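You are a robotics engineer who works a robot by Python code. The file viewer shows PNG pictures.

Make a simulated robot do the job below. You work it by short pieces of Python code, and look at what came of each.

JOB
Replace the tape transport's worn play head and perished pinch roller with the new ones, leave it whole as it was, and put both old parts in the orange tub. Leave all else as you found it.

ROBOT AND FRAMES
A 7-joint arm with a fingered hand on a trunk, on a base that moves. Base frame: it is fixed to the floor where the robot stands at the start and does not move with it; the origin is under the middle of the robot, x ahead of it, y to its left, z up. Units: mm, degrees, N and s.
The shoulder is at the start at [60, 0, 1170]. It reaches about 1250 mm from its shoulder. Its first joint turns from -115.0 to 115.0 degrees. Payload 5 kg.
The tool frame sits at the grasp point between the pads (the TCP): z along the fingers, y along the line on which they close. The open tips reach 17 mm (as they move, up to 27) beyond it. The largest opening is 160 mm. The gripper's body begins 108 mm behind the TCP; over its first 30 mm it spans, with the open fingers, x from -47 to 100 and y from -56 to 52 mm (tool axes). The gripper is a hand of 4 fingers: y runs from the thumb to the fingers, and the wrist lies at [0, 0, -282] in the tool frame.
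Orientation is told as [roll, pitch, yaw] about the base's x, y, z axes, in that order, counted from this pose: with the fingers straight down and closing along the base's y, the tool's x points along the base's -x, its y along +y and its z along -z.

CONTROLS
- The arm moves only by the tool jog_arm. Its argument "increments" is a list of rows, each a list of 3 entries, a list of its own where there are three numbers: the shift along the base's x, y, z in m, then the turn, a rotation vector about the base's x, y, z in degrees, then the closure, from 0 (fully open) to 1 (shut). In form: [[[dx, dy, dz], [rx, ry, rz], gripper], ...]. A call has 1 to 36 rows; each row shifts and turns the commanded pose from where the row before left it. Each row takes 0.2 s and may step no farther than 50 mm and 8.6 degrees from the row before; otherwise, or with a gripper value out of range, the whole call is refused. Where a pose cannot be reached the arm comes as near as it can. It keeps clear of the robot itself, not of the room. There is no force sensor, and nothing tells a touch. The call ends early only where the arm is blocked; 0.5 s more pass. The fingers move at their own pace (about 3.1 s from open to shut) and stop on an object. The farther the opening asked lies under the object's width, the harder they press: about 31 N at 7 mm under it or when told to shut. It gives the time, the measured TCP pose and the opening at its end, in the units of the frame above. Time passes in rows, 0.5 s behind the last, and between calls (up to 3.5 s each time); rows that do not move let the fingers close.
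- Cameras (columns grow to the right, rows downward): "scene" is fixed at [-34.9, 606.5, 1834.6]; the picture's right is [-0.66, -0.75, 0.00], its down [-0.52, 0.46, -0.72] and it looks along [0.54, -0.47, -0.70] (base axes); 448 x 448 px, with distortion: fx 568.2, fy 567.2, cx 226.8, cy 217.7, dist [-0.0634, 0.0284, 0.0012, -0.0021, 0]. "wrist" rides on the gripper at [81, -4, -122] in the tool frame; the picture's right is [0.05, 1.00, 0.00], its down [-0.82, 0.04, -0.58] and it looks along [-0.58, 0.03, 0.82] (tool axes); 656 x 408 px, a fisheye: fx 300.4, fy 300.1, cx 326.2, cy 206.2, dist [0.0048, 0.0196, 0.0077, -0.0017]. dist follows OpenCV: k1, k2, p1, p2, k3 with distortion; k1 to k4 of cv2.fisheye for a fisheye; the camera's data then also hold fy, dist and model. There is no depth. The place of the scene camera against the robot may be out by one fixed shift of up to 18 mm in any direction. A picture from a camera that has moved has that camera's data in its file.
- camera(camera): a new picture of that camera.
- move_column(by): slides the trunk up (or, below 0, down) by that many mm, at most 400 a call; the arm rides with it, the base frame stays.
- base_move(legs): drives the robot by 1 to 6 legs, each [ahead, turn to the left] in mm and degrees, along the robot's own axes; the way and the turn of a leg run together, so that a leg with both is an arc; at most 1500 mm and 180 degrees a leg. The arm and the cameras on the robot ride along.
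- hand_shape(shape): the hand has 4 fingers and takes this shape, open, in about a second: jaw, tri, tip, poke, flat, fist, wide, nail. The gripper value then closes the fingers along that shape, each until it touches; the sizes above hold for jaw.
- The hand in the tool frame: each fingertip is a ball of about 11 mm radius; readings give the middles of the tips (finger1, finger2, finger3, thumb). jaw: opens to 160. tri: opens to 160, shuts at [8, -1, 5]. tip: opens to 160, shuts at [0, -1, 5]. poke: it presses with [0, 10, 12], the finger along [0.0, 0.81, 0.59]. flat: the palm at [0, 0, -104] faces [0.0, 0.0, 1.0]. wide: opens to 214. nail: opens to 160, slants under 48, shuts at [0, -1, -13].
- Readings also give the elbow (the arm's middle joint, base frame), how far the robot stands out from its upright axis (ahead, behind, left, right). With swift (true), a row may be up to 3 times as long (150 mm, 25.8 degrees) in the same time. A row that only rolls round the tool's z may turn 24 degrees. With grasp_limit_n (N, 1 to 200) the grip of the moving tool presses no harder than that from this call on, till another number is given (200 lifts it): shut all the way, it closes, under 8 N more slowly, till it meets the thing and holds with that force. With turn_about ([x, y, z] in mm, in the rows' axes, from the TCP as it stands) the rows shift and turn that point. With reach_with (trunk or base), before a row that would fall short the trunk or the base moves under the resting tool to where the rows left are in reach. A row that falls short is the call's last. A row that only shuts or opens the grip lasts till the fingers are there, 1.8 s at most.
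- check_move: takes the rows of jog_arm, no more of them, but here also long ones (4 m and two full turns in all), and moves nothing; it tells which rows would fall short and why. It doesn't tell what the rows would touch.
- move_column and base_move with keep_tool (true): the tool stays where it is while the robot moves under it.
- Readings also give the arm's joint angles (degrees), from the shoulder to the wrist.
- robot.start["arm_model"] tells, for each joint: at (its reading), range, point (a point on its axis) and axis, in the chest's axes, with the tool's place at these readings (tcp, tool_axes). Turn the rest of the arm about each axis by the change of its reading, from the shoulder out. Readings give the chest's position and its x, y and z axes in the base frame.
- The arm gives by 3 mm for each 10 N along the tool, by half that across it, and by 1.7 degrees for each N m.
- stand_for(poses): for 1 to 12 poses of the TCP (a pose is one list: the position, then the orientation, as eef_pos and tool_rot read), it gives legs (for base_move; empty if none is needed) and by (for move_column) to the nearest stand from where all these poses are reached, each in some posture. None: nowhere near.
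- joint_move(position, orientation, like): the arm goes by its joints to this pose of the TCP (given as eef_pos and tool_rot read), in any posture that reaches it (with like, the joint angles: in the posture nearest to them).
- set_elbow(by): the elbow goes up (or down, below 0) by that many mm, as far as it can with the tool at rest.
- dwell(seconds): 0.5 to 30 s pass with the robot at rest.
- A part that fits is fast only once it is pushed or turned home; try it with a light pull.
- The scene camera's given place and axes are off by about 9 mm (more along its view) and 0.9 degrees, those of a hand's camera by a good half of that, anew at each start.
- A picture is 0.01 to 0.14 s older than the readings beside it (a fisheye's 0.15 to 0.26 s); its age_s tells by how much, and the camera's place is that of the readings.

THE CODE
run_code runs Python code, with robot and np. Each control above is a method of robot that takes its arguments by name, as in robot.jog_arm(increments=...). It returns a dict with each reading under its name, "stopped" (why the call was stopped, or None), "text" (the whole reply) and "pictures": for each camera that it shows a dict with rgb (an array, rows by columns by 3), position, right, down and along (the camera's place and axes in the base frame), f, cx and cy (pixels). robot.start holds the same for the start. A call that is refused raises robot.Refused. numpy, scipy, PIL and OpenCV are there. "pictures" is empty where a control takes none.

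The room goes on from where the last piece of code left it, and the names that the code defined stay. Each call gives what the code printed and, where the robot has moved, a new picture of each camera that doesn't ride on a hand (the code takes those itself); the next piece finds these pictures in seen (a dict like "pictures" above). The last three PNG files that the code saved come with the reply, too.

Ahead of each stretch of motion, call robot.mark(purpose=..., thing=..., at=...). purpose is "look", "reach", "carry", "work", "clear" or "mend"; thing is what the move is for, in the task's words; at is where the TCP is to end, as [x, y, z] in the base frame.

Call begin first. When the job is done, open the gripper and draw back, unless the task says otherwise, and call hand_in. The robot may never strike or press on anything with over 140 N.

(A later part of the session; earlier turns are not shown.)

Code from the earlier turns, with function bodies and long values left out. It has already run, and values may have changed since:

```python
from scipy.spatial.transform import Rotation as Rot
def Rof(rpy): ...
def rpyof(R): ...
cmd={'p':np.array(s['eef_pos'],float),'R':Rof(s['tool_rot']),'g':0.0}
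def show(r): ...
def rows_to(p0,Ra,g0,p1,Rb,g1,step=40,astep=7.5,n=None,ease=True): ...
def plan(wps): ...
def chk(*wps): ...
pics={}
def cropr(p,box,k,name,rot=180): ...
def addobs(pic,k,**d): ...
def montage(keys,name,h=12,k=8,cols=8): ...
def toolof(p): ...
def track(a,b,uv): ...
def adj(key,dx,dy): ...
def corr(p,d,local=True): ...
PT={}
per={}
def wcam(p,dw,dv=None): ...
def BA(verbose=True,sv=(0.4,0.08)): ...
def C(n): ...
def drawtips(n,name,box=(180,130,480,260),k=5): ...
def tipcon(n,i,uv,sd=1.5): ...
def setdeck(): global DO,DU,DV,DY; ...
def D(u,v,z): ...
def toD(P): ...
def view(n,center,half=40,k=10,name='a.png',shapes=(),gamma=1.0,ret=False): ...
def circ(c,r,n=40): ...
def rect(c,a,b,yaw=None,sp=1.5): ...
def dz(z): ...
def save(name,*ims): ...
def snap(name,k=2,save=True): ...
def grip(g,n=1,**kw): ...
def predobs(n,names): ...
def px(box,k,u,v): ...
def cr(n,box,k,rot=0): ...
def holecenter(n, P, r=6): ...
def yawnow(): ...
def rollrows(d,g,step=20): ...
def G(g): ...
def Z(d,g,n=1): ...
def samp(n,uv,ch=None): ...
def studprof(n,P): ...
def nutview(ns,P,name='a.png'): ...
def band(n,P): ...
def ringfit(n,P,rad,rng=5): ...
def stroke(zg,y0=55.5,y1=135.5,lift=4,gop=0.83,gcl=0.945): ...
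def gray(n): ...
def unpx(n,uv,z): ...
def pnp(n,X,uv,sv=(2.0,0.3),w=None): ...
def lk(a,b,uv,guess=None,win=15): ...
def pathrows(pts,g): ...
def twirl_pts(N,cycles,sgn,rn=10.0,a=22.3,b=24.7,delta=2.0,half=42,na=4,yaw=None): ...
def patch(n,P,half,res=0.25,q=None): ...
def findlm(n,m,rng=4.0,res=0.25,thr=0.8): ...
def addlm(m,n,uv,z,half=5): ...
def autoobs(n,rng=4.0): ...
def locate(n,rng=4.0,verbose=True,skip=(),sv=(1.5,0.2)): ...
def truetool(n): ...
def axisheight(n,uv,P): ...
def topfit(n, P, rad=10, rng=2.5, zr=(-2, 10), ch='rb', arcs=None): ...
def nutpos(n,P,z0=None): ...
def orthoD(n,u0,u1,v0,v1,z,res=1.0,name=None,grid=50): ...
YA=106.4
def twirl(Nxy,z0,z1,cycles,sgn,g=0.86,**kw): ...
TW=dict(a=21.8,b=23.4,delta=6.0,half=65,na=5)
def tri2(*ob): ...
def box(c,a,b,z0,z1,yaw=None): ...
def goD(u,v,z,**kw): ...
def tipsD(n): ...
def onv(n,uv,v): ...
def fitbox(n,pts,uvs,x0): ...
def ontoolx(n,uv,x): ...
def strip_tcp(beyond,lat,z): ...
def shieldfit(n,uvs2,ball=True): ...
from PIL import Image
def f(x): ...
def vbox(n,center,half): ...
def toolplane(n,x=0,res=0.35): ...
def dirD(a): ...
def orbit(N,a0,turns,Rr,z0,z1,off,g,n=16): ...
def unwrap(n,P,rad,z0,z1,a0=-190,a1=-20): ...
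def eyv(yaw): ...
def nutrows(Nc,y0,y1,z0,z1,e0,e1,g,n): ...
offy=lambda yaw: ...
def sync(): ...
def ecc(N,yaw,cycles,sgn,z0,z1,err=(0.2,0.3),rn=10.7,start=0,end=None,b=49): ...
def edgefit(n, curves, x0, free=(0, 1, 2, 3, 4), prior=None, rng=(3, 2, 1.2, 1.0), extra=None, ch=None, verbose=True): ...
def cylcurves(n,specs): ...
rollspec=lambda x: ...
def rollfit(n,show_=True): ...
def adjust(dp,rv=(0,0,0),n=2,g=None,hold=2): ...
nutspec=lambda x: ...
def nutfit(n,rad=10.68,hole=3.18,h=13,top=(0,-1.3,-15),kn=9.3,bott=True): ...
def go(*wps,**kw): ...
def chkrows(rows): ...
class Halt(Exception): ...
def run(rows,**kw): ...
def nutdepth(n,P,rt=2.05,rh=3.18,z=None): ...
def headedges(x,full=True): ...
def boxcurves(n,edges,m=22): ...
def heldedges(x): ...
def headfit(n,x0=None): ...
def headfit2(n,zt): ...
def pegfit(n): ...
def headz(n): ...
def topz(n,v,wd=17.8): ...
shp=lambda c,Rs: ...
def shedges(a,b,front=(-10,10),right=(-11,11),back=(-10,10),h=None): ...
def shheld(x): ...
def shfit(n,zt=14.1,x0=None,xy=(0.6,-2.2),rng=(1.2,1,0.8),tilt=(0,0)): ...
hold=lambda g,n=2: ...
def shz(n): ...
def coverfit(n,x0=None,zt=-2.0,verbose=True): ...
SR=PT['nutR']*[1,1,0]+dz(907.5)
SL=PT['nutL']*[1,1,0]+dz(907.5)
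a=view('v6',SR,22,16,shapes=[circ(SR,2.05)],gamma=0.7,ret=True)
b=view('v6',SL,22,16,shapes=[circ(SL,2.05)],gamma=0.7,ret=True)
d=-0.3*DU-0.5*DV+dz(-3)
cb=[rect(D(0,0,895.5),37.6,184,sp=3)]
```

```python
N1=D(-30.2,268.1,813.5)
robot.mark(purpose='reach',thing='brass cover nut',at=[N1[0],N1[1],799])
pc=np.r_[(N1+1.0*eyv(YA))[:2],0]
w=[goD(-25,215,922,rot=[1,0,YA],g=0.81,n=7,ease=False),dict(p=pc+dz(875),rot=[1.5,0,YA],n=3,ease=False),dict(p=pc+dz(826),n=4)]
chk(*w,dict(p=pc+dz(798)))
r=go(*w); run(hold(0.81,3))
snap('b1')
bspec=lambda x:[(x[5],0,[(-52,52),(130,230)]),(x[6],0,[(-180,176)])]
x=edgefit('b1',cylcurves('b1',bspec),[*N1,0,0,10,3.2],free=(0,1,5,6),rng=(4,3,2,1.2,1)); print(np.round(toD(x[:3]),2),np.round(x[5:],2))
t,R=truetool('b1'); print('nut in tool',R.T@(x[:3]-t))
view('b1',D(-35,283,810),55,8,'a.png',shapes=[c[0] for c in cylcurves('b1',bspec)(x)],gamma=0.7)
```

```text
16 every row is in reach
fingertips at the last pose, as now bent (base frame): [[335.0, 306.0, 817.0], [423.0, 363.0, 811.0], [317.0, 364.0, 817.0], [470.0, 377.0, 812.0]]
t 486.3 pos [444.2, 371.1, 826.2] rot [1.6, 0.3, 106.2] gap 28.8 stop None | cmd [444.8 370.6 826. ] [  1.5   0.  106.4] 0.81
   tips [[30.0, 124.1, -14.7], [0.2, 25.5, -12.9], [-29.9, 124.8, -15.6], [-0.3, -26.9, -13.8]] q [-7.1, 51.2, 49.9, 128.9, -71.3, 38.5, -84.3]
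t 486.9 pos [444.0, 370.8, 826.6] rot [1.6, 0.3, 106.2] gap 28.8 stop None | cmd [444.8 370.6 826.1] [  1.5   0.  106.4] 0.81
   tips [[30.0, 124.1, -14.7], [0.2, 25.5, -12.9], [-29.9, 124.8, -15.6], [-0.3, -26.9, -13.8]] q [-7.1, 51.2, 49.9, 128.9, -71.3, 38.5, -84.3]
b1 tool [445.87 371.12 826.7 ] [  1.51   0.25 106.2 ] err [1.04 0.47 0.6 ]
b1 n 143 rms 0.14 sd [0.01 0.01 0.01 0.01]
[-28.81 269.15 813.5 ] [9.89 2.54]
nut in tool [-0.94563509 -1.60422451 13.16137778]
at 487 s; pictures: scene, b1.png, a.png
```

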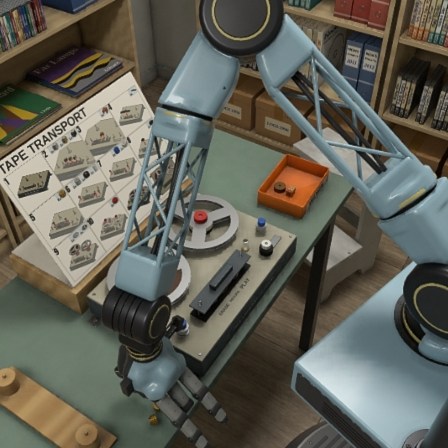

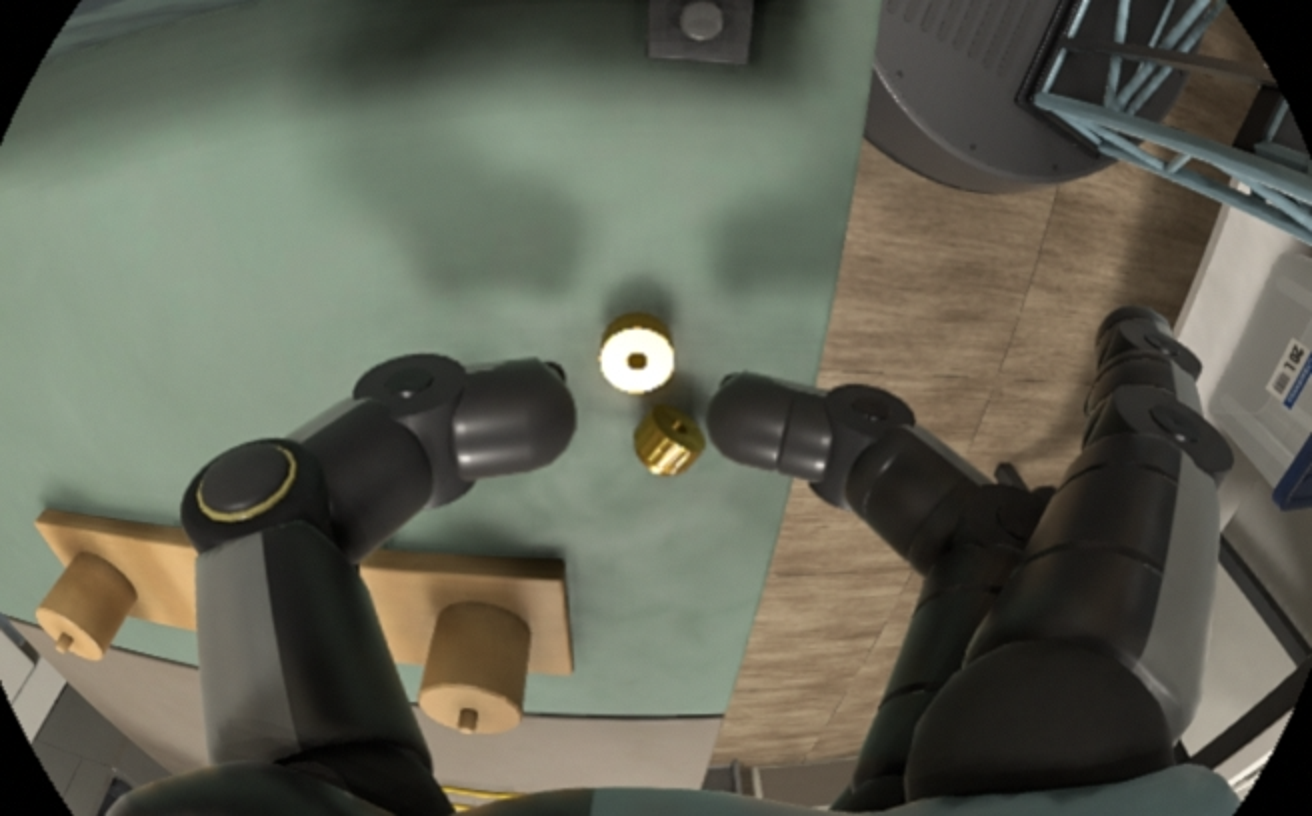

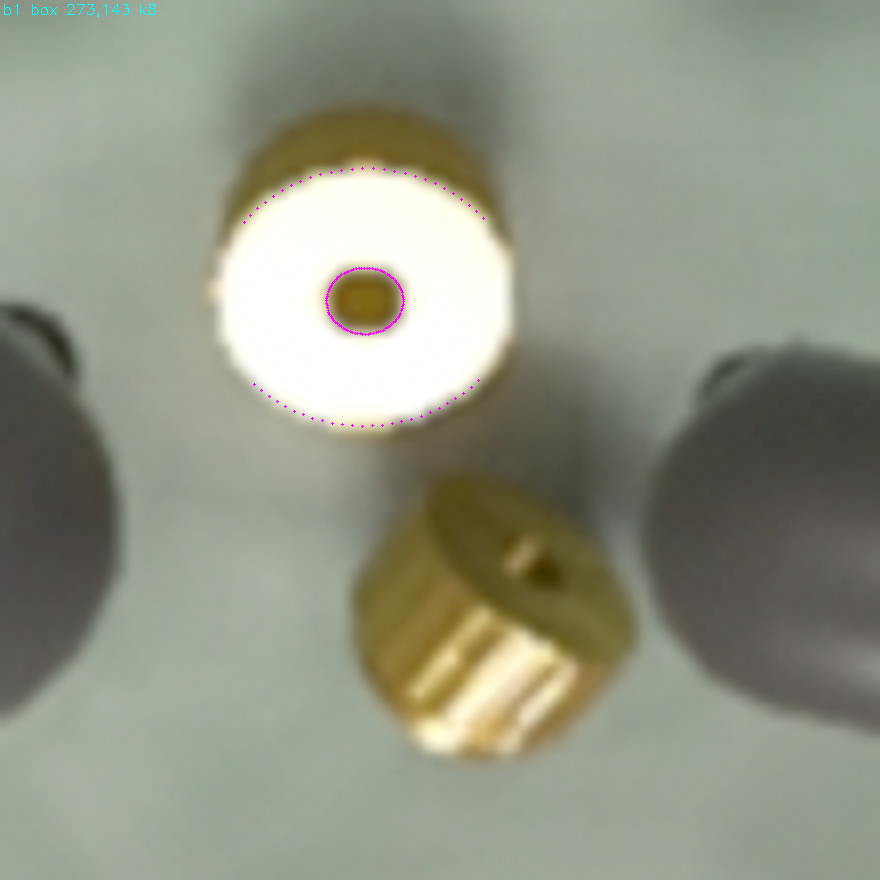

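```python
r=go(dict(p=cmd['p']*[1,1,0]+0.7*DV+0.3*DU+dz(798.6),n=5,g=0.83))
r=run(G(0.96),grasp_limit_n=18)
snap('b2',save=False)
robot.mark(purpose='carry',thing='brass cover nut',at=[SR[0],SR[1],896])
pc=np.r_[(SR+1.3*eyv(125))[:2],0]
w=[dict(p=cmd['p']+dz(24),n=3,ease=False),goD(-30,262,900,n=3,ease=False),goD(-25,215,926,n=2,ease=False),dict(p=pc+dz(926),rot=[1.5,0,125],n=9),dict(p=pc+dz(910),n=3)]
chk(*w,dict(p=pc+dz(894)))
r=go(*w); run(hold(0.96,3))
snap('b3'); locate('b3',rng=5)
def bfit(n,zt=None,x0=None,rng=(4,3,2,1.2,1),free=(0,1,3,4,5,6),arcs=[(-50,50),(134,226)]):
    t,R=truetool(n); c=t+R@np.array([0,-1.3,-(15.3 if zt is None else zt)])
    x=edgefit(n,cylcurves(n,lambda x:[(x[6],0,[(-180,176)])]),[*c,0,0,9.9,2.8] if x0 is None else x0,free=(0,1),rng=rng[:3],verbose=False)
    x=edgefit(n,cylcurves(n,lambda x:[(x[5],0,arcs),(x[6],0,[(-180,176)])]),x,free=free,rng=(2,1.2,1),verbose=False)
    Rm=Rot.from_rotvec([x[3],x[4],0],degrees=True); bot=x[:3]+Rm.apply([0,0,-13]); tl=np.array([x[3],x[4],0])
    print(n,'top',np.round(toD(x[:3]),2),'tilt(u,v)',np.round([tl@DU,tl@DV],2),'radii',np.round(x[5:],2),'bottom',np.round(toD(bot),2),'in tool',np.round(R.T@(x[:3]-t),2))
    return x,bot
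for n in('b2','b3'): x,bot=bfit(n)
Rm=Rot.from_rotvec([x[3],x[4],0],degrees=True)
view('b3',truetool('b3')[0]+dz(6),45,10,'a.png',shapes=[Rm.apply(circ(dz(z),r_))+x[:3] for z,r_ in((0,x[5]),(0,x[6]),(-9.5,9.8))]+[circ(SR,2.05),circ(SR-dz(12),3.4)])
```

```text
t 488.5 pos [445.3, 370.9, 798.6] rot [1.5, 0.2, 106.3] gap 28.2 stop None | cmd [444.9 371.4 798.6] [  1.5   0.  106.4] 0.83
   tips [[30.0, 124.1, -14.7], [0.2, 25.5, -12.9], [-29.9, 124.8, -15.6], [0.1, -25.7, -14.1]] q [-9.4, 53.4, 46.7, 128.3, -75.1, 36.7, -81.4]
t 489.8 pos [444.5, 370.6, 799.0] rot [1.5, 0.2, 106.3] gap 13.6 stop None | cmd [444.9 371.4 798.6] [  1.5   0.  106.4] 0.96
   tips [[30.1, 112.9, -4.9], [-0.2, 15.8, -12.1], [-29.9, 111.3, -4.0], [0.7, -19.9, -14.8]] q [-9.4, 53.4, 46.7, 128.3, -75.2, 36.7, -81.3]
b2 tool [444.8  370.05 797.83] [  1.49   0.37 106.27] err [-0.12 -1.35 -0.77]
23 every row is in reach
fingertips at the last pose, as now bent (base frame): [[497.0, -43.0, 902.0], [558.0, 36.0, 907.0], [462.0, 6.0, 901.0], [587.0, 57.0, 909.0]]
t 494.6 pos [571.4, 45.1, 910.3] rot [1.8, 0.3, 124.9] gap 13.2 stop None | cmd [571.   46.3 910. ] [  1.5   0.  125. ] 0.96
   tips [[30.5, 94.3, 4.2], [-0.2, 15.8, -12.1], [-30.0, 95.7, 4.3], [0.7, -19.9, -14.8]] q [47.5, 44.9, 64.4, 135.5, -65.4, 45.7, -148.1]
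t 495.3 pos [571.4, 45.1, 910.5] rot [1.7, 0.4, 124.9] gap 13.2 stop None | cmd [571.   46.3 910.1] [  1.5   0.  125. ] 0.96
   tips [[30.5, 94.3, 4.2], [-0.2, 15.8, -12.1], [-30.0, 95.7, 4.3], [0.7, -19.9, -14.8]] q [47.5, 44.8, 64.4, 135.5, -65.4, 45.7, -148.1]
b3 tool [571.35  44.23 909.81] [  1.76   0.34 125.01] err [ 0.38 -2.02 -0.29]
b3 7 marks rms 0.16 true tcp [571.14  44.62 910.9 ] [  1.69   0.35 124.97] true-cmd [ 0.16 -1.63  0.8 ]
b2 top [-28.78 268.37 813.09] tilt(u,v) [-0.52  0.85] radii [10.    2.63] bottom [-28.97 268.25 800.09] in tool [ -0.74  -2.21 -15.33]
b3 top [  0.46 -79.24 926.15] tilt(u,v) [ 0.04 -1.18] radii [9.75 2.69] bottom [  0.73 -79.23 913.15] in tool [ -0.24  -1.77 -15.32]
at 495 s; pictures: scene, b3.png, a.png
```

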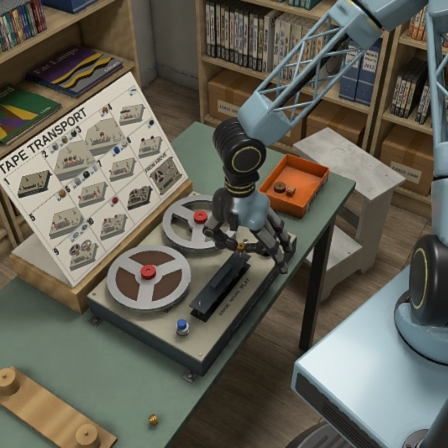

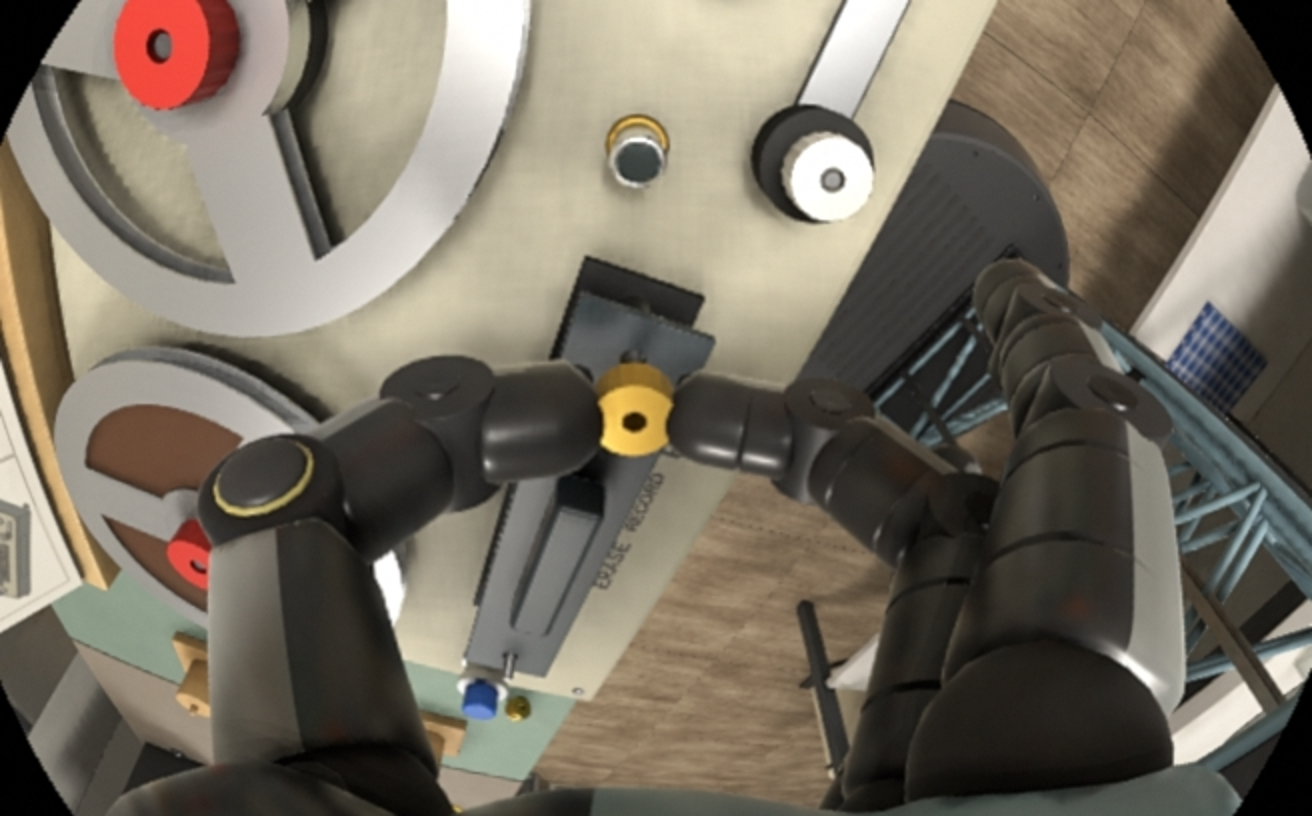

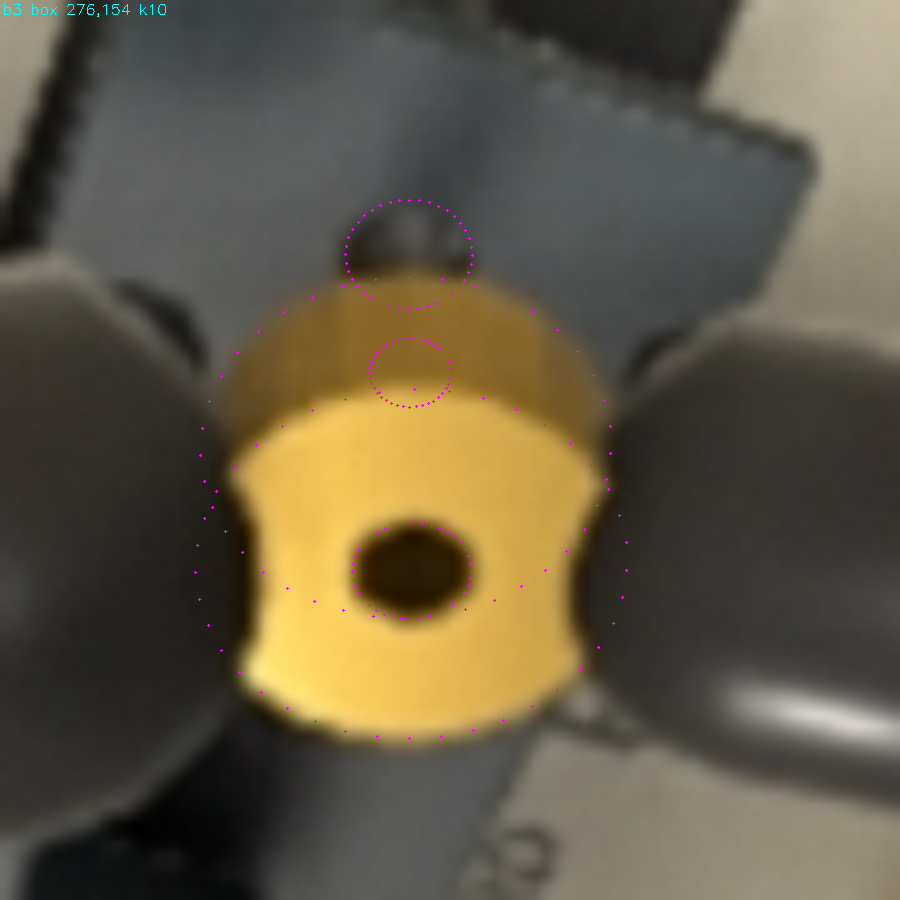

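```python
for n,S in(('w18',SR),('u427',SR),('t2',SR),('t9',SR),('t10',SR),('t11',SR),('l5',SL),('l6',SL)):
    try:
        locate(n,rng=3,verbose=False); t,R=truetool(n)
        z0=topfit(n,S*[1,1,0]+dz(908.5),9.8,zr=(-2,14))
        x=edgefit(n,cylcurves(n,lambda x:[(x[5],0,[(-50,50),(134,226)]),(x[6],0,[(-180,176)])]),[S[0],S[1],z0,0,0,9.8,2.7],free=(2,5,6),rng=(2,1.2,1),verbose=False)
        print(n,np.round(x[2:],2),'in tool',np.round(R.T@(x[:3]-t),2),'yaw',rpyof(R)[2].round(0))
    except Exception as e: print(n,e)
for n in('v5','v6','v8'):
    x=edgefit(n,cylcurves(n,lambda x:[(x[5],0,[(-180,176)])]),[SR[0],SR[1],907.8,0,0,1.6],free=(0,1,5),rng=(1.2,1,.8),verbose=False); print(n,'stud R tip',np.round(toD(x[:3]),2),x[5].round(2))
```

```text
w18 [908.36   0.     0.     9.49   2.48] in tool [  2.46  -1.25 -12.25] yaw 133.0
u427 [909.53   0.     0.     9.62   2.6 ] in tool [ 0.46 -0.5  -9.38] yaw 136.0
t2 [910.17   0.     0.     9.6    2.67] in tool [ 1.94 -0.13 -8.56] yaw 135.0
t9 [912.11   0.     0.     9.76   2.6 ] in tool [ -1.17  -1.5  -13.72] yaw 107.0
t10 [912.11   0.     0.     9.73   2.55] in tool [-0.4  -1.03 -6.65] yaw 107.0
t11 [915.36   0.     0.     9.96   2.75] in tool [ -1.25  -0.7  -16.56] yaw 129.0
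l5 too few marks []
l5 [917.51   0.     0.     8.83   2.68] in tool [  0.22  -1.37 -19.53] yaw 149.0
l6 too few marks []
l6 [912.77   0.     0.    10.24   3.06] in tool [-0.93 -0.65  0.26] yaw 149.0
v5 stud R tip [  0.18 -78.04 907.8 ] 1.55
v6 stud R tip [  0.08 -78.03 907.8 ] 1.54
v8 stud R tip [  0.15 -78.08 907.8 ] 1.5
at 495 s; pictures: none, as the robot has not moved
```

```python
SR=D(0.14,-78.05,907.8)
d=-0.5*DU+1.2*DV+dz(-2)
r=run([[list(d/1000),[0,0,0],0.96]]+Z(-1.3,0.96,1)+hold(0.96))
snap('b4',save=False); locate('b4',rng=3); x,bot=bfit('b4'); print('off',np.round(toD(bot)-toD(SR),2))
```

```text
t 496.2 pos [570.1, 45.6, 907.5] rot [1.7, 0.5, 124.8] gap 13.2 stop None | cmd [570.2  47.3 906.8] [  1.5   0.  125. ] 0.96
   tips [[30.5, 94.3, 4.2], [-0.2, 15.8, -12.1], [-30.0, 95.7, 4.3], [0.7, -19.9, -14.8]] q [47.2, 45.0, 64.0, 135.6, -65.9, 45.4, -147.6]
b4 tool [570.39  44.63 907.31] [  1.78   0.42 124.84] err [ 0.23 -2.64  0.51]
b4 7 marks rms 0.14 true tcp [570.08  45.41 908.15] [  1.71   0.36 124.89] true-cmd [-0.08 -1.85  1.35]
b4 top [ -0.34 -78.19 923.4 ] tilt(u,v) [ 0.39 -1.06] radii [9.71 2.68] bottom [ -0.1  -78.11 910.4 ] in tool [ -0.24  -1.75 -15.32]
off [-0.24 -0.06  2.6 ]
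at 496 s; pictures: scene
```

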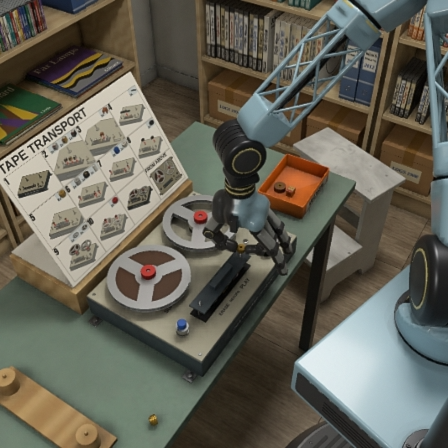

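```python
d=0.2*DU-0.2*DV+dz(-2)
r=run([[list(d/1000),[0,0,0],0.96]]+Z(-5.5,0.96,3)+hold(0.96))
snap('b5',save=False); locate('b5',rng=3); x,bot=bfit('b5'); print('off',np.round(toD(bot)-toD(SR),2))
view('b5',truetool('b5')[0]+dz(10),40,10,'a.png',shapes=[circ(SR,1.6)])
```

```text
t 497.5 pos [570.0, 46.3, 899.6] rot [1.7, 0.4, 124.9] gap 13.2 stop None | cmd [570.4  47.1 899.3] [  1.5   0.  125. ] 0.96
   tips [[30.5, 94.3, 4.2], [-0.2, 15.8, -12.1], [-30.0, 95.7, 4.3], [0.7, -19.9, -14.8]] q [46.3, 45.5, 62.9, 135.7, -67.1, 44.9, -146.7]
b5 tool [570.29  44.95 900.72] [  1.69   0.4  124.97] err [-0.12 -2.18  1.42]
b5 7 marks rms 0.22 true tcp [570.12  46.37 900.19] [  1.64   0.38 125.01] true-cmd [-0.29 -0.77  0.89]
b5 top [ -0.04 -77.3  915.44] tilt(u,v) [ 0.15 -0.82] radii [9.73 2.69] bottom [  0.14 -77.27 902.44] in tool [ -0.22  -1.76 -15.31]
off [ 0.    0.78 -5.36]
at 498 s; pictures: scene, a.png
```

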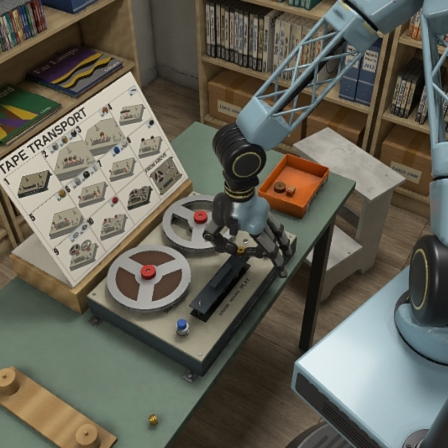

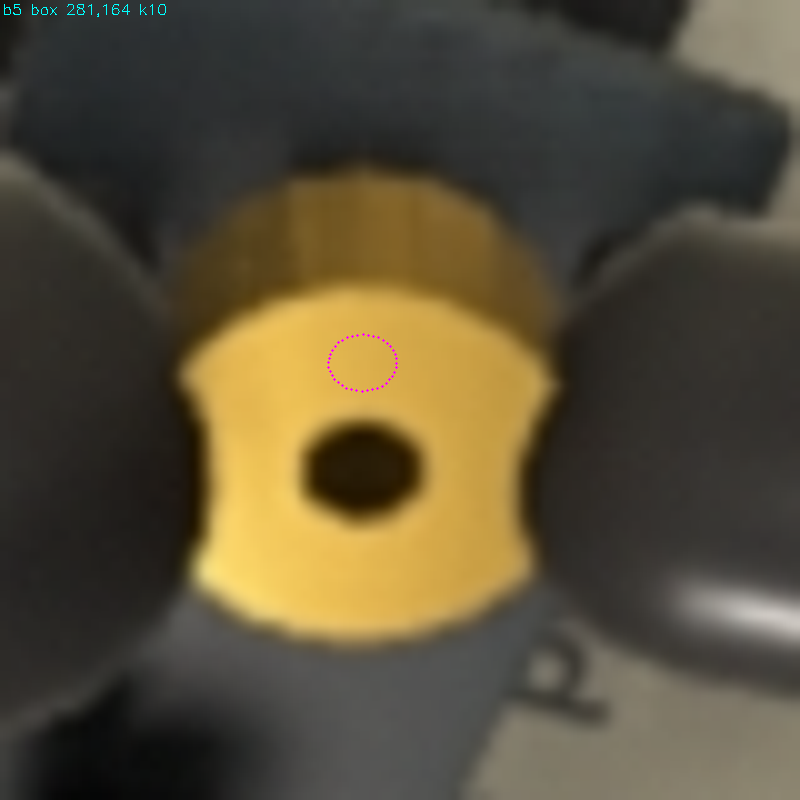

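```python
snap('c1'); locate('c1'); x,bot=bfit('c1'); print(np.round(toD(SR),2))
```

```text
c1 tool [570.29  44.95 900.72] [  1.69   0.4  124.97] err [-0.12 -2.18  1.42]
c1 6 marks rms 0.13 true tcp [570.11  46.39 900.15] [  1.63   0.44 125.  ] true-cmd [-0.3  -0.74  0.85]
c1 top [ -0.05 -77.26 915.41] tilt(u,v) [ 0.13 -0.79] radii [9.72 2.69] bottom [  0.13 -77.23 902.41] in tool [ -0.23  -1.77 -15.31]
[  0.14 -78.05 907.8 ]
at 498 s; pictures: c1.png
```

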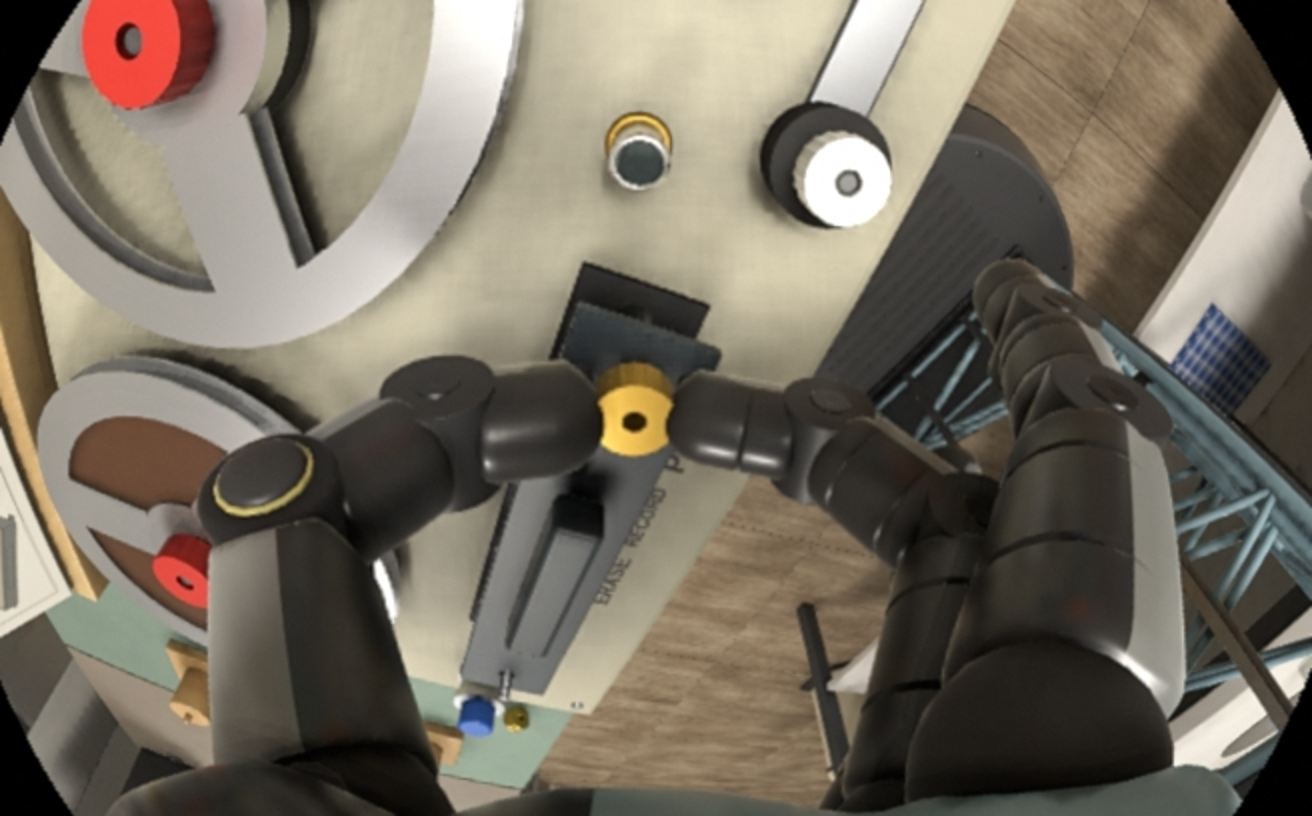

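```python
p1=cmd['p']-0.6*DV; p1[2]=895.3
robot.mark(purpose='carry',thing='brass cover nut',at=[float(x) for x in p1])
run(pathrows([cmd['p']-0.6*DV+[0,0,-1.0],cmd['p']-0.6*DV+[0,0,-2.5],p1],0.96))
snap('c2',save=False); locate('c2'); x,bot=bfit('c2')
view('c2',x[:3],45,9,'a.png')
e0=(SR+1.3*eyv(125))[:2]-cmd['p'][:2]; print(e0)
```

```text
t 498.6 pos [569.8, 46.3, 895.5] rot [1.7, 0.4, 124.9] gap 12.7 stop None | cmd [570.6  46.6 895.3] [  1.5   0.  125. ] 0.96
   tips [[30.5, 94.3, 4.2], [-0.2, 15.8, -12.1], [-30.0, 95.7, 4.3], [-0.1, -21.1, -15.5]] q [45.8, 45.8, 62.2, 135.6, -67.7, 44.7, -146.2]
c2 tool [570.5   46.43 895.06] [  1.73   0.45 124.86] err [-0.07 -0.13 -0.24]
c2 6 marks rms 0.07 true tcp [570.21  45.69 896.11] [  1.64   0.43 124.91] true-cmd [-0.36 -0.87  0.81]
c2 top [ -0.02 -77.79 911.36] tilt(u,v) [-0.63 -0.22] radii [9.74 2.66] bottom [  0.03 -77.93 898.36] in tool [ -0.35  -1.94 -15.32]
[ 0.48095995 -0.0769268 ]
at 499 s; pictures: scene, a.png
```

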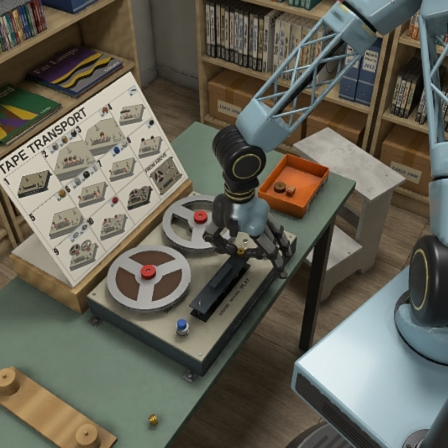

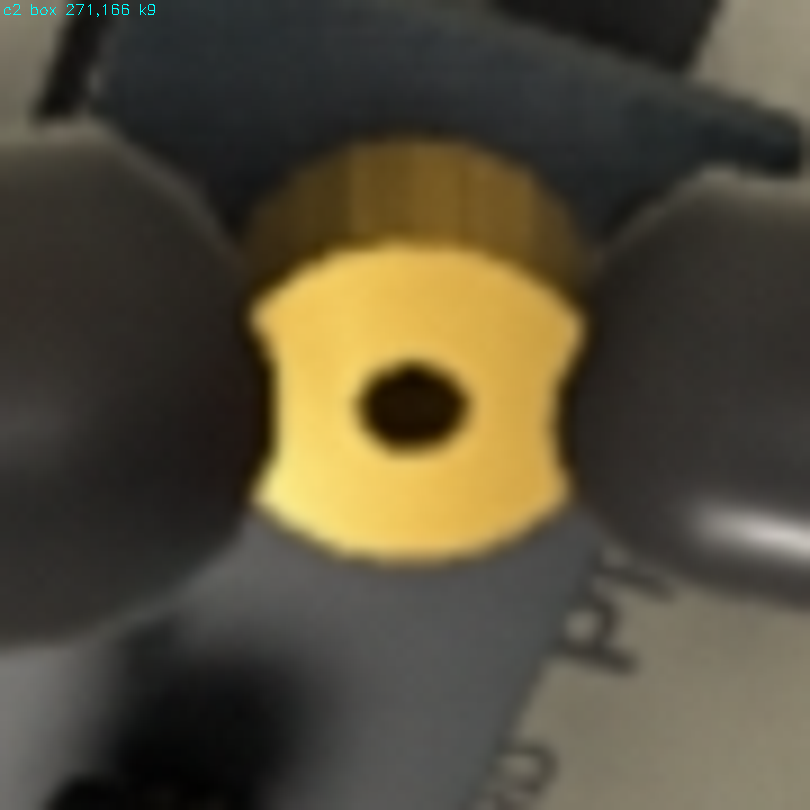

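```python
print(topfit('c2',PT['nutR']))
rows=nutrows(SR,125,106.4,894.6,894.2,e0,e0,0.96,4)
rows=Z(-0.7,0.96)+[[[r[0][0],r[0][1],r[0][2]+(0.0007 if i==0 else 0)],r[1],r[2]] for i,r in enumerate(rows)]
print(np.round([r[0] for r in rows],5))
robot.mark(purpose='work',thing='brass cover nut',at=[float(x) for x in cmd['p']+np.sum([r[0] for r in rows],0)*1000])
run(rows)
snap('c3',save=False); locate('c3'); x,bot=bfit('c3'); print(topfit('c3',PT['nutR']))
view('c3',x[:3],45,9,'a.png')
```

```text
911.98
[[ 0.       0.      -0.0007 ]
 [-0.00006  0.00009 -0.0001 ]
 [-0.00005  0.00009 -0.0001 ]
 [-0.00004  0.0001  -0.0001 ]
 [-0.00003  0.0001  -0.0001 ]]
t 499.9 pos [569.9, 46.5, 895.0] rot [1.5, 0.5, 106.5] gap 13.0 stop None | cmd [570.4  46.9 894.2] [  1.5   0.  106.4] 0.96
   tips [[30.5, 94.3, 4.2], [-0.2, 15.8, -12.1], [-30.0, 95.7, 4.3], [-0.1, -21.1, -15.5]] q [44.1, 43.4, 59.3, 135.6, -65.2, 41.4, -130.1]
c3 tool [570.31  45.01 894.3 ] [  1.45   0.4  106.48] err [-0.08 -1.92  0.1 ]
c3 3 marks rms 0.19 true tcp [570.32  46.1  896.09] [  1.53   0.41 108.77] true-cmd [-0.07 -0.83  1.89]
c3 top [  0.21 -77.58 911.35] tilt(u,v) [-0.35  0.04] radii [9.84 2.62] bottom [  0.2  -77.66 898.35] in tool [ -0.84  -1.74 -15.32]
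912.23
at 500 s; pictures: scene, a.png
```

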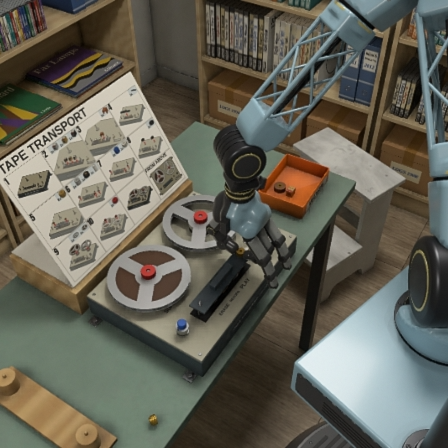

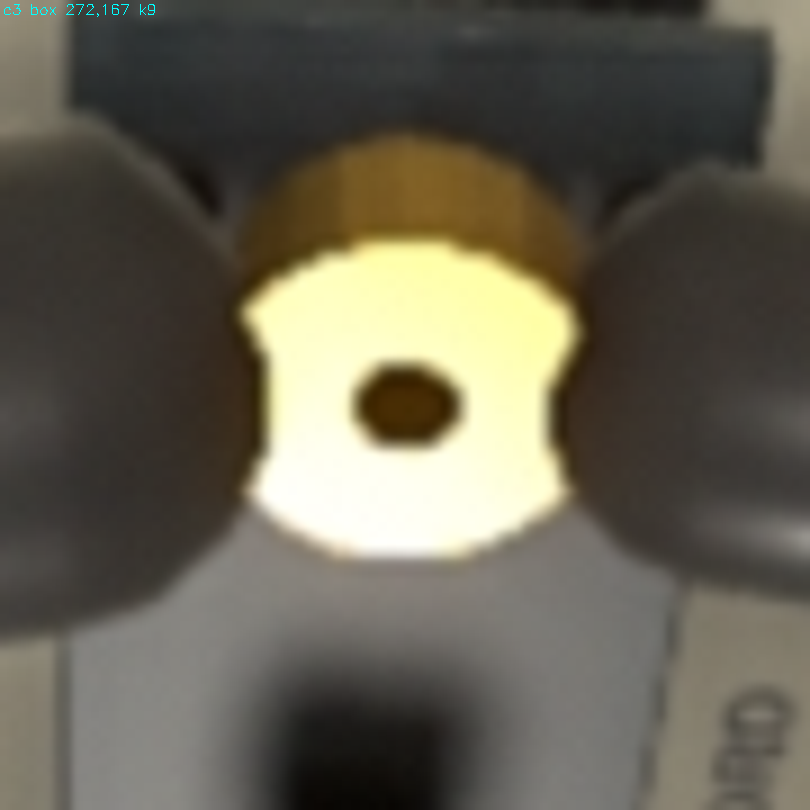

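```python
errR=np.array([-0.35,-0.87,0]); NR=SR-errR
robot.mark(purpose='work',thing='brass cover nut',at=[float(NR[0]),float(NR[1]),893.4])
run(hold(0.86,3))
twirl(NR,894.0,893.4,3,-1,**TW)
snap('c4',save=False); locate('c4'); print(topfit('c4',PT['nutR'])); x,bot=bfit('c4',zt=16)
view('c4',x[:3],60,7,'a.png')
```

```text
t 501.8 pos [569.2, 45.1, 894.9] rot [1.5, 0.4, 106.5] gap 22.3 stop None | cmd [570.4  46.9 894.3] [  1.5   0.  106.4] 0.86
   tips [[30.1, 122.5, -13.5], [-0.3, 21.4, -11.6], [-30.8, 124.2, -15.4], [-0.4, -24.4, -14.4]] q [44.2, 43.5, 59.3, 135.6, -65.2, 41.4, -130.2]
t 510.7 pos [571.7, 46.5, 893.7] rot [1.7, 0.1, 106.1] gap 21.4 stop None | cmd [572.5  48.1 893.4] [  1.5   0.  106.4] 0.86
   tips [[30.0, 123.9, -12.0], [-0.3, 21.4, -11.6], [-30.8, 124.2, -15.4], [-0.4, -22.8, -14.2]] q [44.1, 43.8, 59.0, 135.3, -64.9, 41.3, -130.3]
c4 tool [571.15  45.86 894.24] [  1.63  -0.05 106.2 ] err [-1.32 -2.24  0.84]
c4 10 marks rms 0.10 true tcp [572.    46.15 893.75] [  1.68   0.05 106.25] true-cmd [-0.47 -1.94  0.35]
910.83
c4 top [  0.12 -77.48 909.71] tilt(u,v) [ 0.08 -0.01] radii [9.8  2.63] bottom [  0.12 -77.46 896.71] in tool [ -1.55   0.08 -15.96]
at 511 s; pictures: scene, a.png
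```

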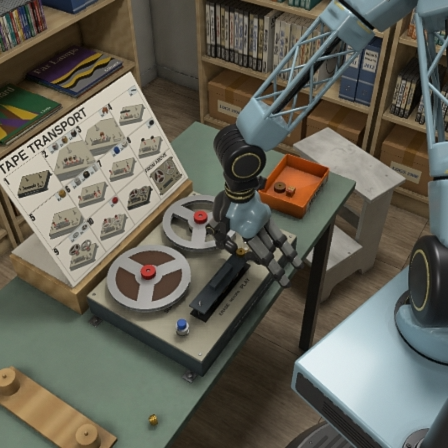

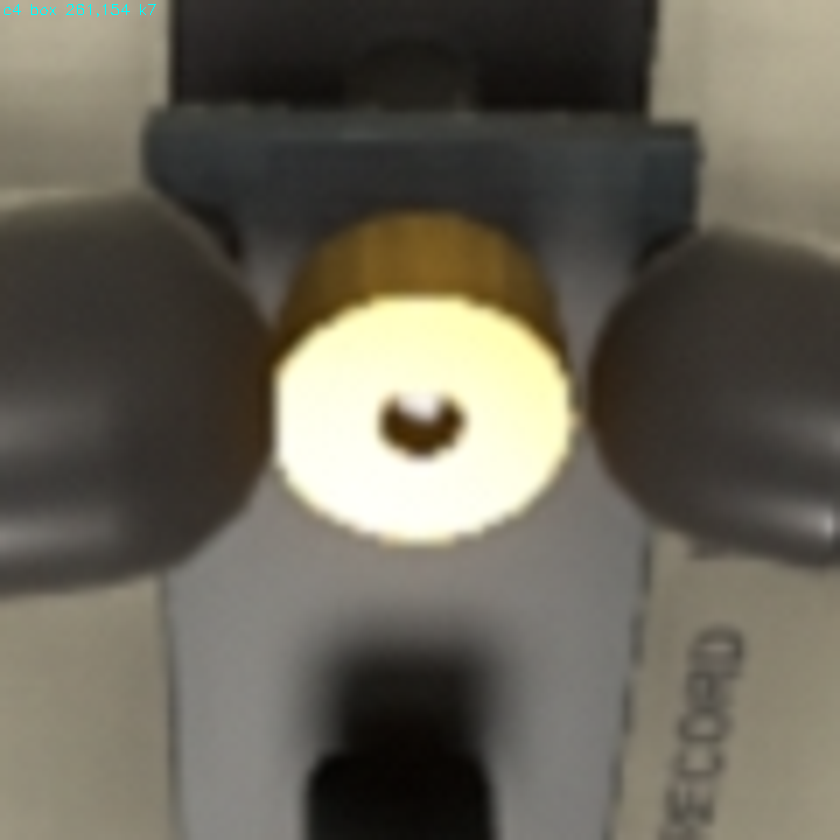

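```python
for n,p in pics.items():
    if 'tcp' in p and np.linalg.norm(p['tcp'][:2]-SR[:2])<25 and p['tcp'][2]<930:
        print(n,np.round(toD(p['tcp']),1),np.round(rpyof(p['R']),1),p.get('gap'), n in per)
print(PT['nutR'],toD(PT['nutR']))
```

```text
w5 [ -0.7 -77.9 914. ] [  0.    0.  106.4] 37.6 True
w6 [ -0.5 -78.  914.2] [ -0.    0.  106.4] 15.4 False
w7 [ -2.7 -77.8 919.7] [  0.3   0.1 106.2] 10.2 True
w8 [ -1.7 -77.3 909.1] [  0.2   0.  106.4] 23.8 True
w9 [ -0.9 -78.3 910.6] [  3.   -0.  106.5] 21.3 False
w11 [ -0.2 -77.6 893.1] [ -0.2  -0.2 106.5] 27.4 True
w12 [ -0.5 -77.6 892.6] [ -0.1  -0.2 106.5] 13.9 False
w13 [ -0.9 -77.5 894.6] [ -0.   -0.1 106.4] 12.0 True
w14 [ -0.  -76.3 902.1] [ -0.1  -0.1 106.4] 10.2 False
w15 [ -0.7 -76.8 902.4] [ -0.2   0.  116.6] 9.6 False
w16 [ -1.8 -77.4 902.4] [  0.   -0.2 138.2] 9.5 True
w17 [ -0.1 -77.7 894.6] [ 0.1  0.2 58.3] 28.1 True
w18 [ -1.5 -76.6 897.3] [  0.    0.2 133.7] 11.9 True
w19 [ -1.7 -77.8 900.7] [  0.1   0.  133.6] 11.8 True
w20 [ -0.5 -78.1 898.4] [ -0.1   0.1 136.1] 12.5 False
w21 [ -0.4 -77.1 898.9] [  0.2  -0.  135.8] 12.0 False
w22 [ -1.1 -78.9 901.5] [  0.1   0.1 135.6] 11.0 True
w23 [ -1.1 -78.9 901.5] [  0.1   0.1 135.6] 11.0 False
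w24 [ -1.1 -78.9 901.5] [  0.1   0.1 135.6] 11.0 False
u427 [ -1.  -78.8 901.4] [ -0.3   0.1 136. ] 11.8 True
u507 [ -0.3 -78.5 899.5] [  0.    0.1 135.8] 12.5 True
u587 [ -1.2 -79.1 901.1] [ -0.    0.1 135.6] 12.1 True
u667 [ -0.5 -78.4 900.5] [  0.1  -0.2 135.6] 12.4 True
u747 [ -0.9 -78.3 898.7] [ -0.2   0.1 135.5] 12.7 True
t0 [  0.7 -79.6 896.5] [ -0.2  -0.  106.2] 21.9 True
t1 [  0.3 -77.2 895.3] [ -0.2  -0.  106.3] 21.8 True
t2 [ -1.2 -78.1 902.2] [ -0.2   0.2 135.5] 11.9 True
t3 [  1.  -76.4 895.6] [ -0.1   0.1 106.6] 21.1 True
t4 [ -0.8 -77.7 896.2] [  0.1  -0.1 106.5] 21.8 True
t5 [ -0.8 -77.7 896.2] [  0.1  -0.1 106.5] 21.8 True
t6 [ -0.9 -78.  901.7] [ -0.1   0.  106.5] 12.8 True
t7 [ -1.5 -79.3 895.6] [  0.1   0.  106.5] 21.5 True
t8 [ -0.6 -79.7 898.1] [  0.1  -0.  106.5] 21.3 True
t9 [ -1.7 -78.3 899.6] [  0.   -0.  106.6] 13.8 True
t10 [ -1.9 -79.5 905.5] [  0.    0.1 106.5] 11.8 True
t11 [ -0.1 -79.5 898.5] [  0.2   0.2 130.1] 13.0 True
c1 [ -2.3 -79.7 900.7] [  1.7   0.4 125. ] 13.2 True
c2 [ -1.6 -78.4 895.1] [  1.7   0.5 124.9] 12.7 True
c3 [ -2.2 -79.7 894.3] [  1.5   0.4 106.5] 13.0 True
c4 [ -1.2 -79.1 894.2] [  1.6  -0.  106.2] 21.4 True
b3 [ -1.4 -80.7 909.8] [  1.8   0.3 125. ] 13.2 True
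b4 [ -2.2 -80.1 907.3] [  1.8   0.4 124.8] 13.2 True
b5 [ -2.3 -79.7 900.7] [  1.7   0.4 125. ] 13.2 True
[572.04038582  47.00225007 908.58260202] [  0.         -78.24109761 908.58260202]
at 511 s; pictures: none, as the robot has not moved
```

```python
ims=[]
for n in ['w11','w17','t0','t1','t3','t4','t7','c4']:
    print(n,topfit(n,PT['nutR']),end=' ')
    try: 
        t,R=truetool(n); z0=topfit(n,PT['nutR'])
        x=edgefit(n,cylcurves(n,lambda x:[(9.8,0,[(-50,50),(134,226)])]),[SR[0],SR[1],z0,0,0],free=(0,1),rng=(3,2,1.2),verbose=False)
        q=C(n); ray=x[:3]-q['position']; s=((SR[:2]-q['position'][:2])@ray[:2])/(ray[:2]@ray[:2]); print('axis z %.2f'%(q['position'][2]+s*ray[2]))
    except Exception as e: print(e)
    ims.append(view(n,PT['nutR'],22,8,ret=True,gamma=1.5))
Image.fromarray(np.vstack([np.hstack(ims[:4]),np.hstack(ims[4:])])).save('a.png')
```

```text
w11 908.88 axis z 908.56
w17 908.38 axis z 908.37
t0 910.38 axis z 910.09
t1 910.53 axis z 910.20
t3 910.78 axis z 910.52
t4 911.53 axis z 911.28
t7 912.13 axis z 911.81
c4 910.83 axis z 910.53
at 511 s; pictures: a.png
```

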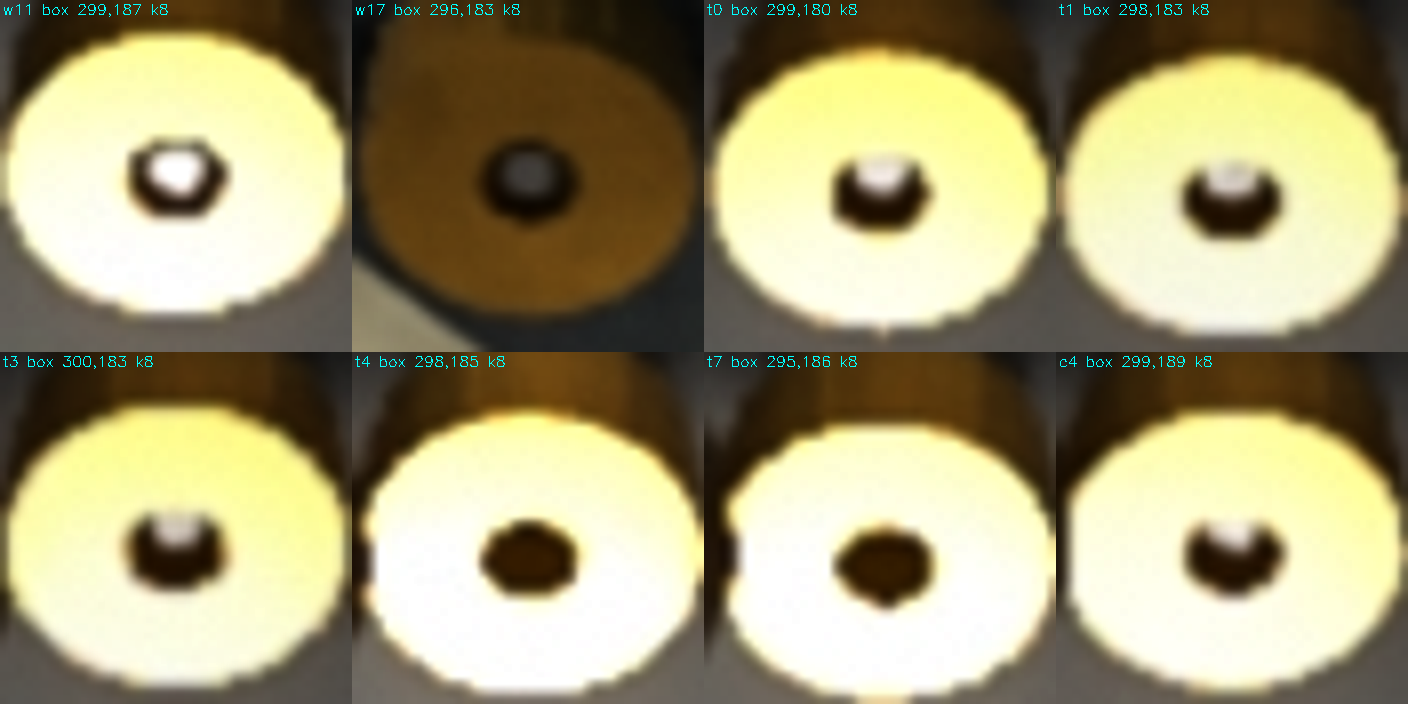

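```python
errR=np.array([-0.35,-1.2,0]); NR=SR-errR
robot.mark(purpose='work',thing='brass cover nut',at=[float(NR[0]),float(NR[1]),892.8])
twirl(NR,893.4,892.8,4,-1,**TW)
def axisz(n,S,P):
    z0=topfit(n,P)
    x=edgefit(n,cylcurves(n,lambda x:[(9.8,0,[(-50,50),(134,226)])]),[S[0],S[1],z0,0,0],free=(0,1),rng=(3,2,1.2),verbose=False)
    q=C(n); ray=x[:3]-q['position']; s=((S[:2]-q['position'][:2])@ray[:2])/(ray[:2]@ray[:2]); z=q['position'][2]+s*ray[2]; print(n,'topfit',z0,'axis z %.2f'%z); return z
snap('c5',save=False); locate('c5'); axisz('c5',SR,PT['nutR'])
Image.fromarray(np.hstack([view(n,PT['nutR'],22,10,ret=True,gamma=1.5) for n in ['w11','c4','c5']])).save('a.png')
```

```text
t 521.8 pos [571.4, 46.9, 895.0] rot [1.7, 0.1, 106.1] gap 21.6 stop None | cmd [572.5  48.4 892.8] [  1.5   0.  106.4] 0.86
   tips [[30.0, 123.9, -12.0], [0.5, 21.5, -12.0], [-30.8, 124.2, -15.4], [0.0, -23.0, -14.9]] q [44.2, 43.9, 59.3, 135.2, -64.9, 41.6, -130.4]
c5 tool [572.07  45.47 894.6 ] [  1.67   0.13 106.21] err [-0.41 -2.96  1.8 ]
Traceback (most recent call last):
  File "code203", line 8, in <module>
    snap('c5',save=False); locate('c5'); axisz('c5',SR,PT['nutR'])
                           ~~~~~~^^^^^^
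  File "code44", line 11, in locate
    u=obs[(n,m)] if n in LM[m]['refs'] else findlm(n,m,rng if it==0 else 1.5)
                                            ~~~~~~^^^^^^^^^^^^^^^^^^^^^^^^^^^
  File "code43", line 14, in findlm
    Pr=onz(C(r_),obs[(r_,m)],P[2]); t=patch(r_,Pr,L['half'],res)
  File "code2", line 24, in onz
    d=ray(p,uv);
TypeError: 'numpy.ndarray' object is not callable
at 522 s; pictures: scene
```

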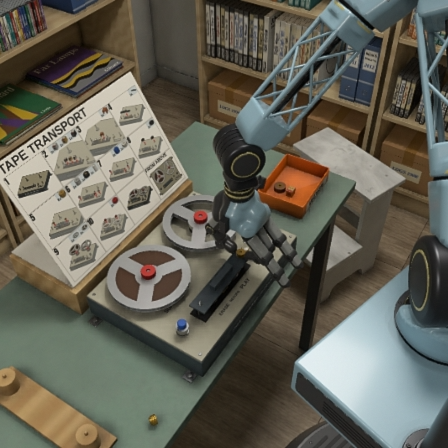

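```python
import linecache,ast
src=''.join(linecache.getlines('code2')); 
for nd in ast.parse(src).body:
    if isinstance(nd,ast.FunctionDef) and nd.name=='ray': print(ast.get_source_segment(src,nd))
# look for later definitions as well
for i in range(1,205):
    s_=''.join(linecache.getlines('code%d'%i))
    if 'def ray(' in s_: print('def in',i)
```

```text
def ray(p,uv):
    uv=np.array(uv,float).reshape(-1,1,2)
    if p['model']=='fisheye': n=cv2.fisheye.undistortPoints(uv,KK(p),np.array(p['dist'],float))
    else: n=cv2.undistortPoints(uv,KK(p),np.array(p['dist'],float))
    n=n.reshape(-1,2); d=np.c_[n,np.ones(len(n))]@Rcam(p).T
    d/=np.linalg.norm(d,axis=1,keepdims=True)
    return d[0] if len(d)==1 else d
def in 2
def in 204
at 522 s; pictures: none, as the robot has not moved
```

```python
for nd in ast.parse(src).body:
    if isinstance(nd,ast.FunctionDef) and nd.name=='ray': exec(ast.get_source_segment(src,nd))
def axisz(n,S,P):
    z0=topfit(n,P)
    x=edgefit(n,cylcurves(n,lambda x:[(9.8,0,[(-50,50),(134,226)])]),[S[0],S[1],z0,0,0],free=(0,1),rng=(3,2,1.2),verbose=False)
    q=C(n); rr=x[:3]-q['position']; s_=((S[:2]-q['position'][:2])@rr[:2])/(rr[:2]@rr[:2]); z=q['position'][2]+s_*rr[2]; print(n,'topfit',z0,'axis z %.2f'%z); return z
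locate('c5'); axisz('c5',SR,PT['nutR']); print(tipsD('c5'))
Image.fromarray(np.hstack([view(n,PT['nutR'],22,10,ret=True,gamma=1.5) for n in ['w11','c4','c5']])).save('a.png')
```

```text
c5 11 marks rms 0.12 true tcp [572.21  46.36 894.44] [  1.65   0.15 106.25] true-cmd [-0.26 -2.07  1.64]
c5 topfit 909.18 axis z 908.95
[[-21.2, -79.4, 907.1], [23.4, -78.9, 908.7]]
at 522 s; pictures: a.png
```

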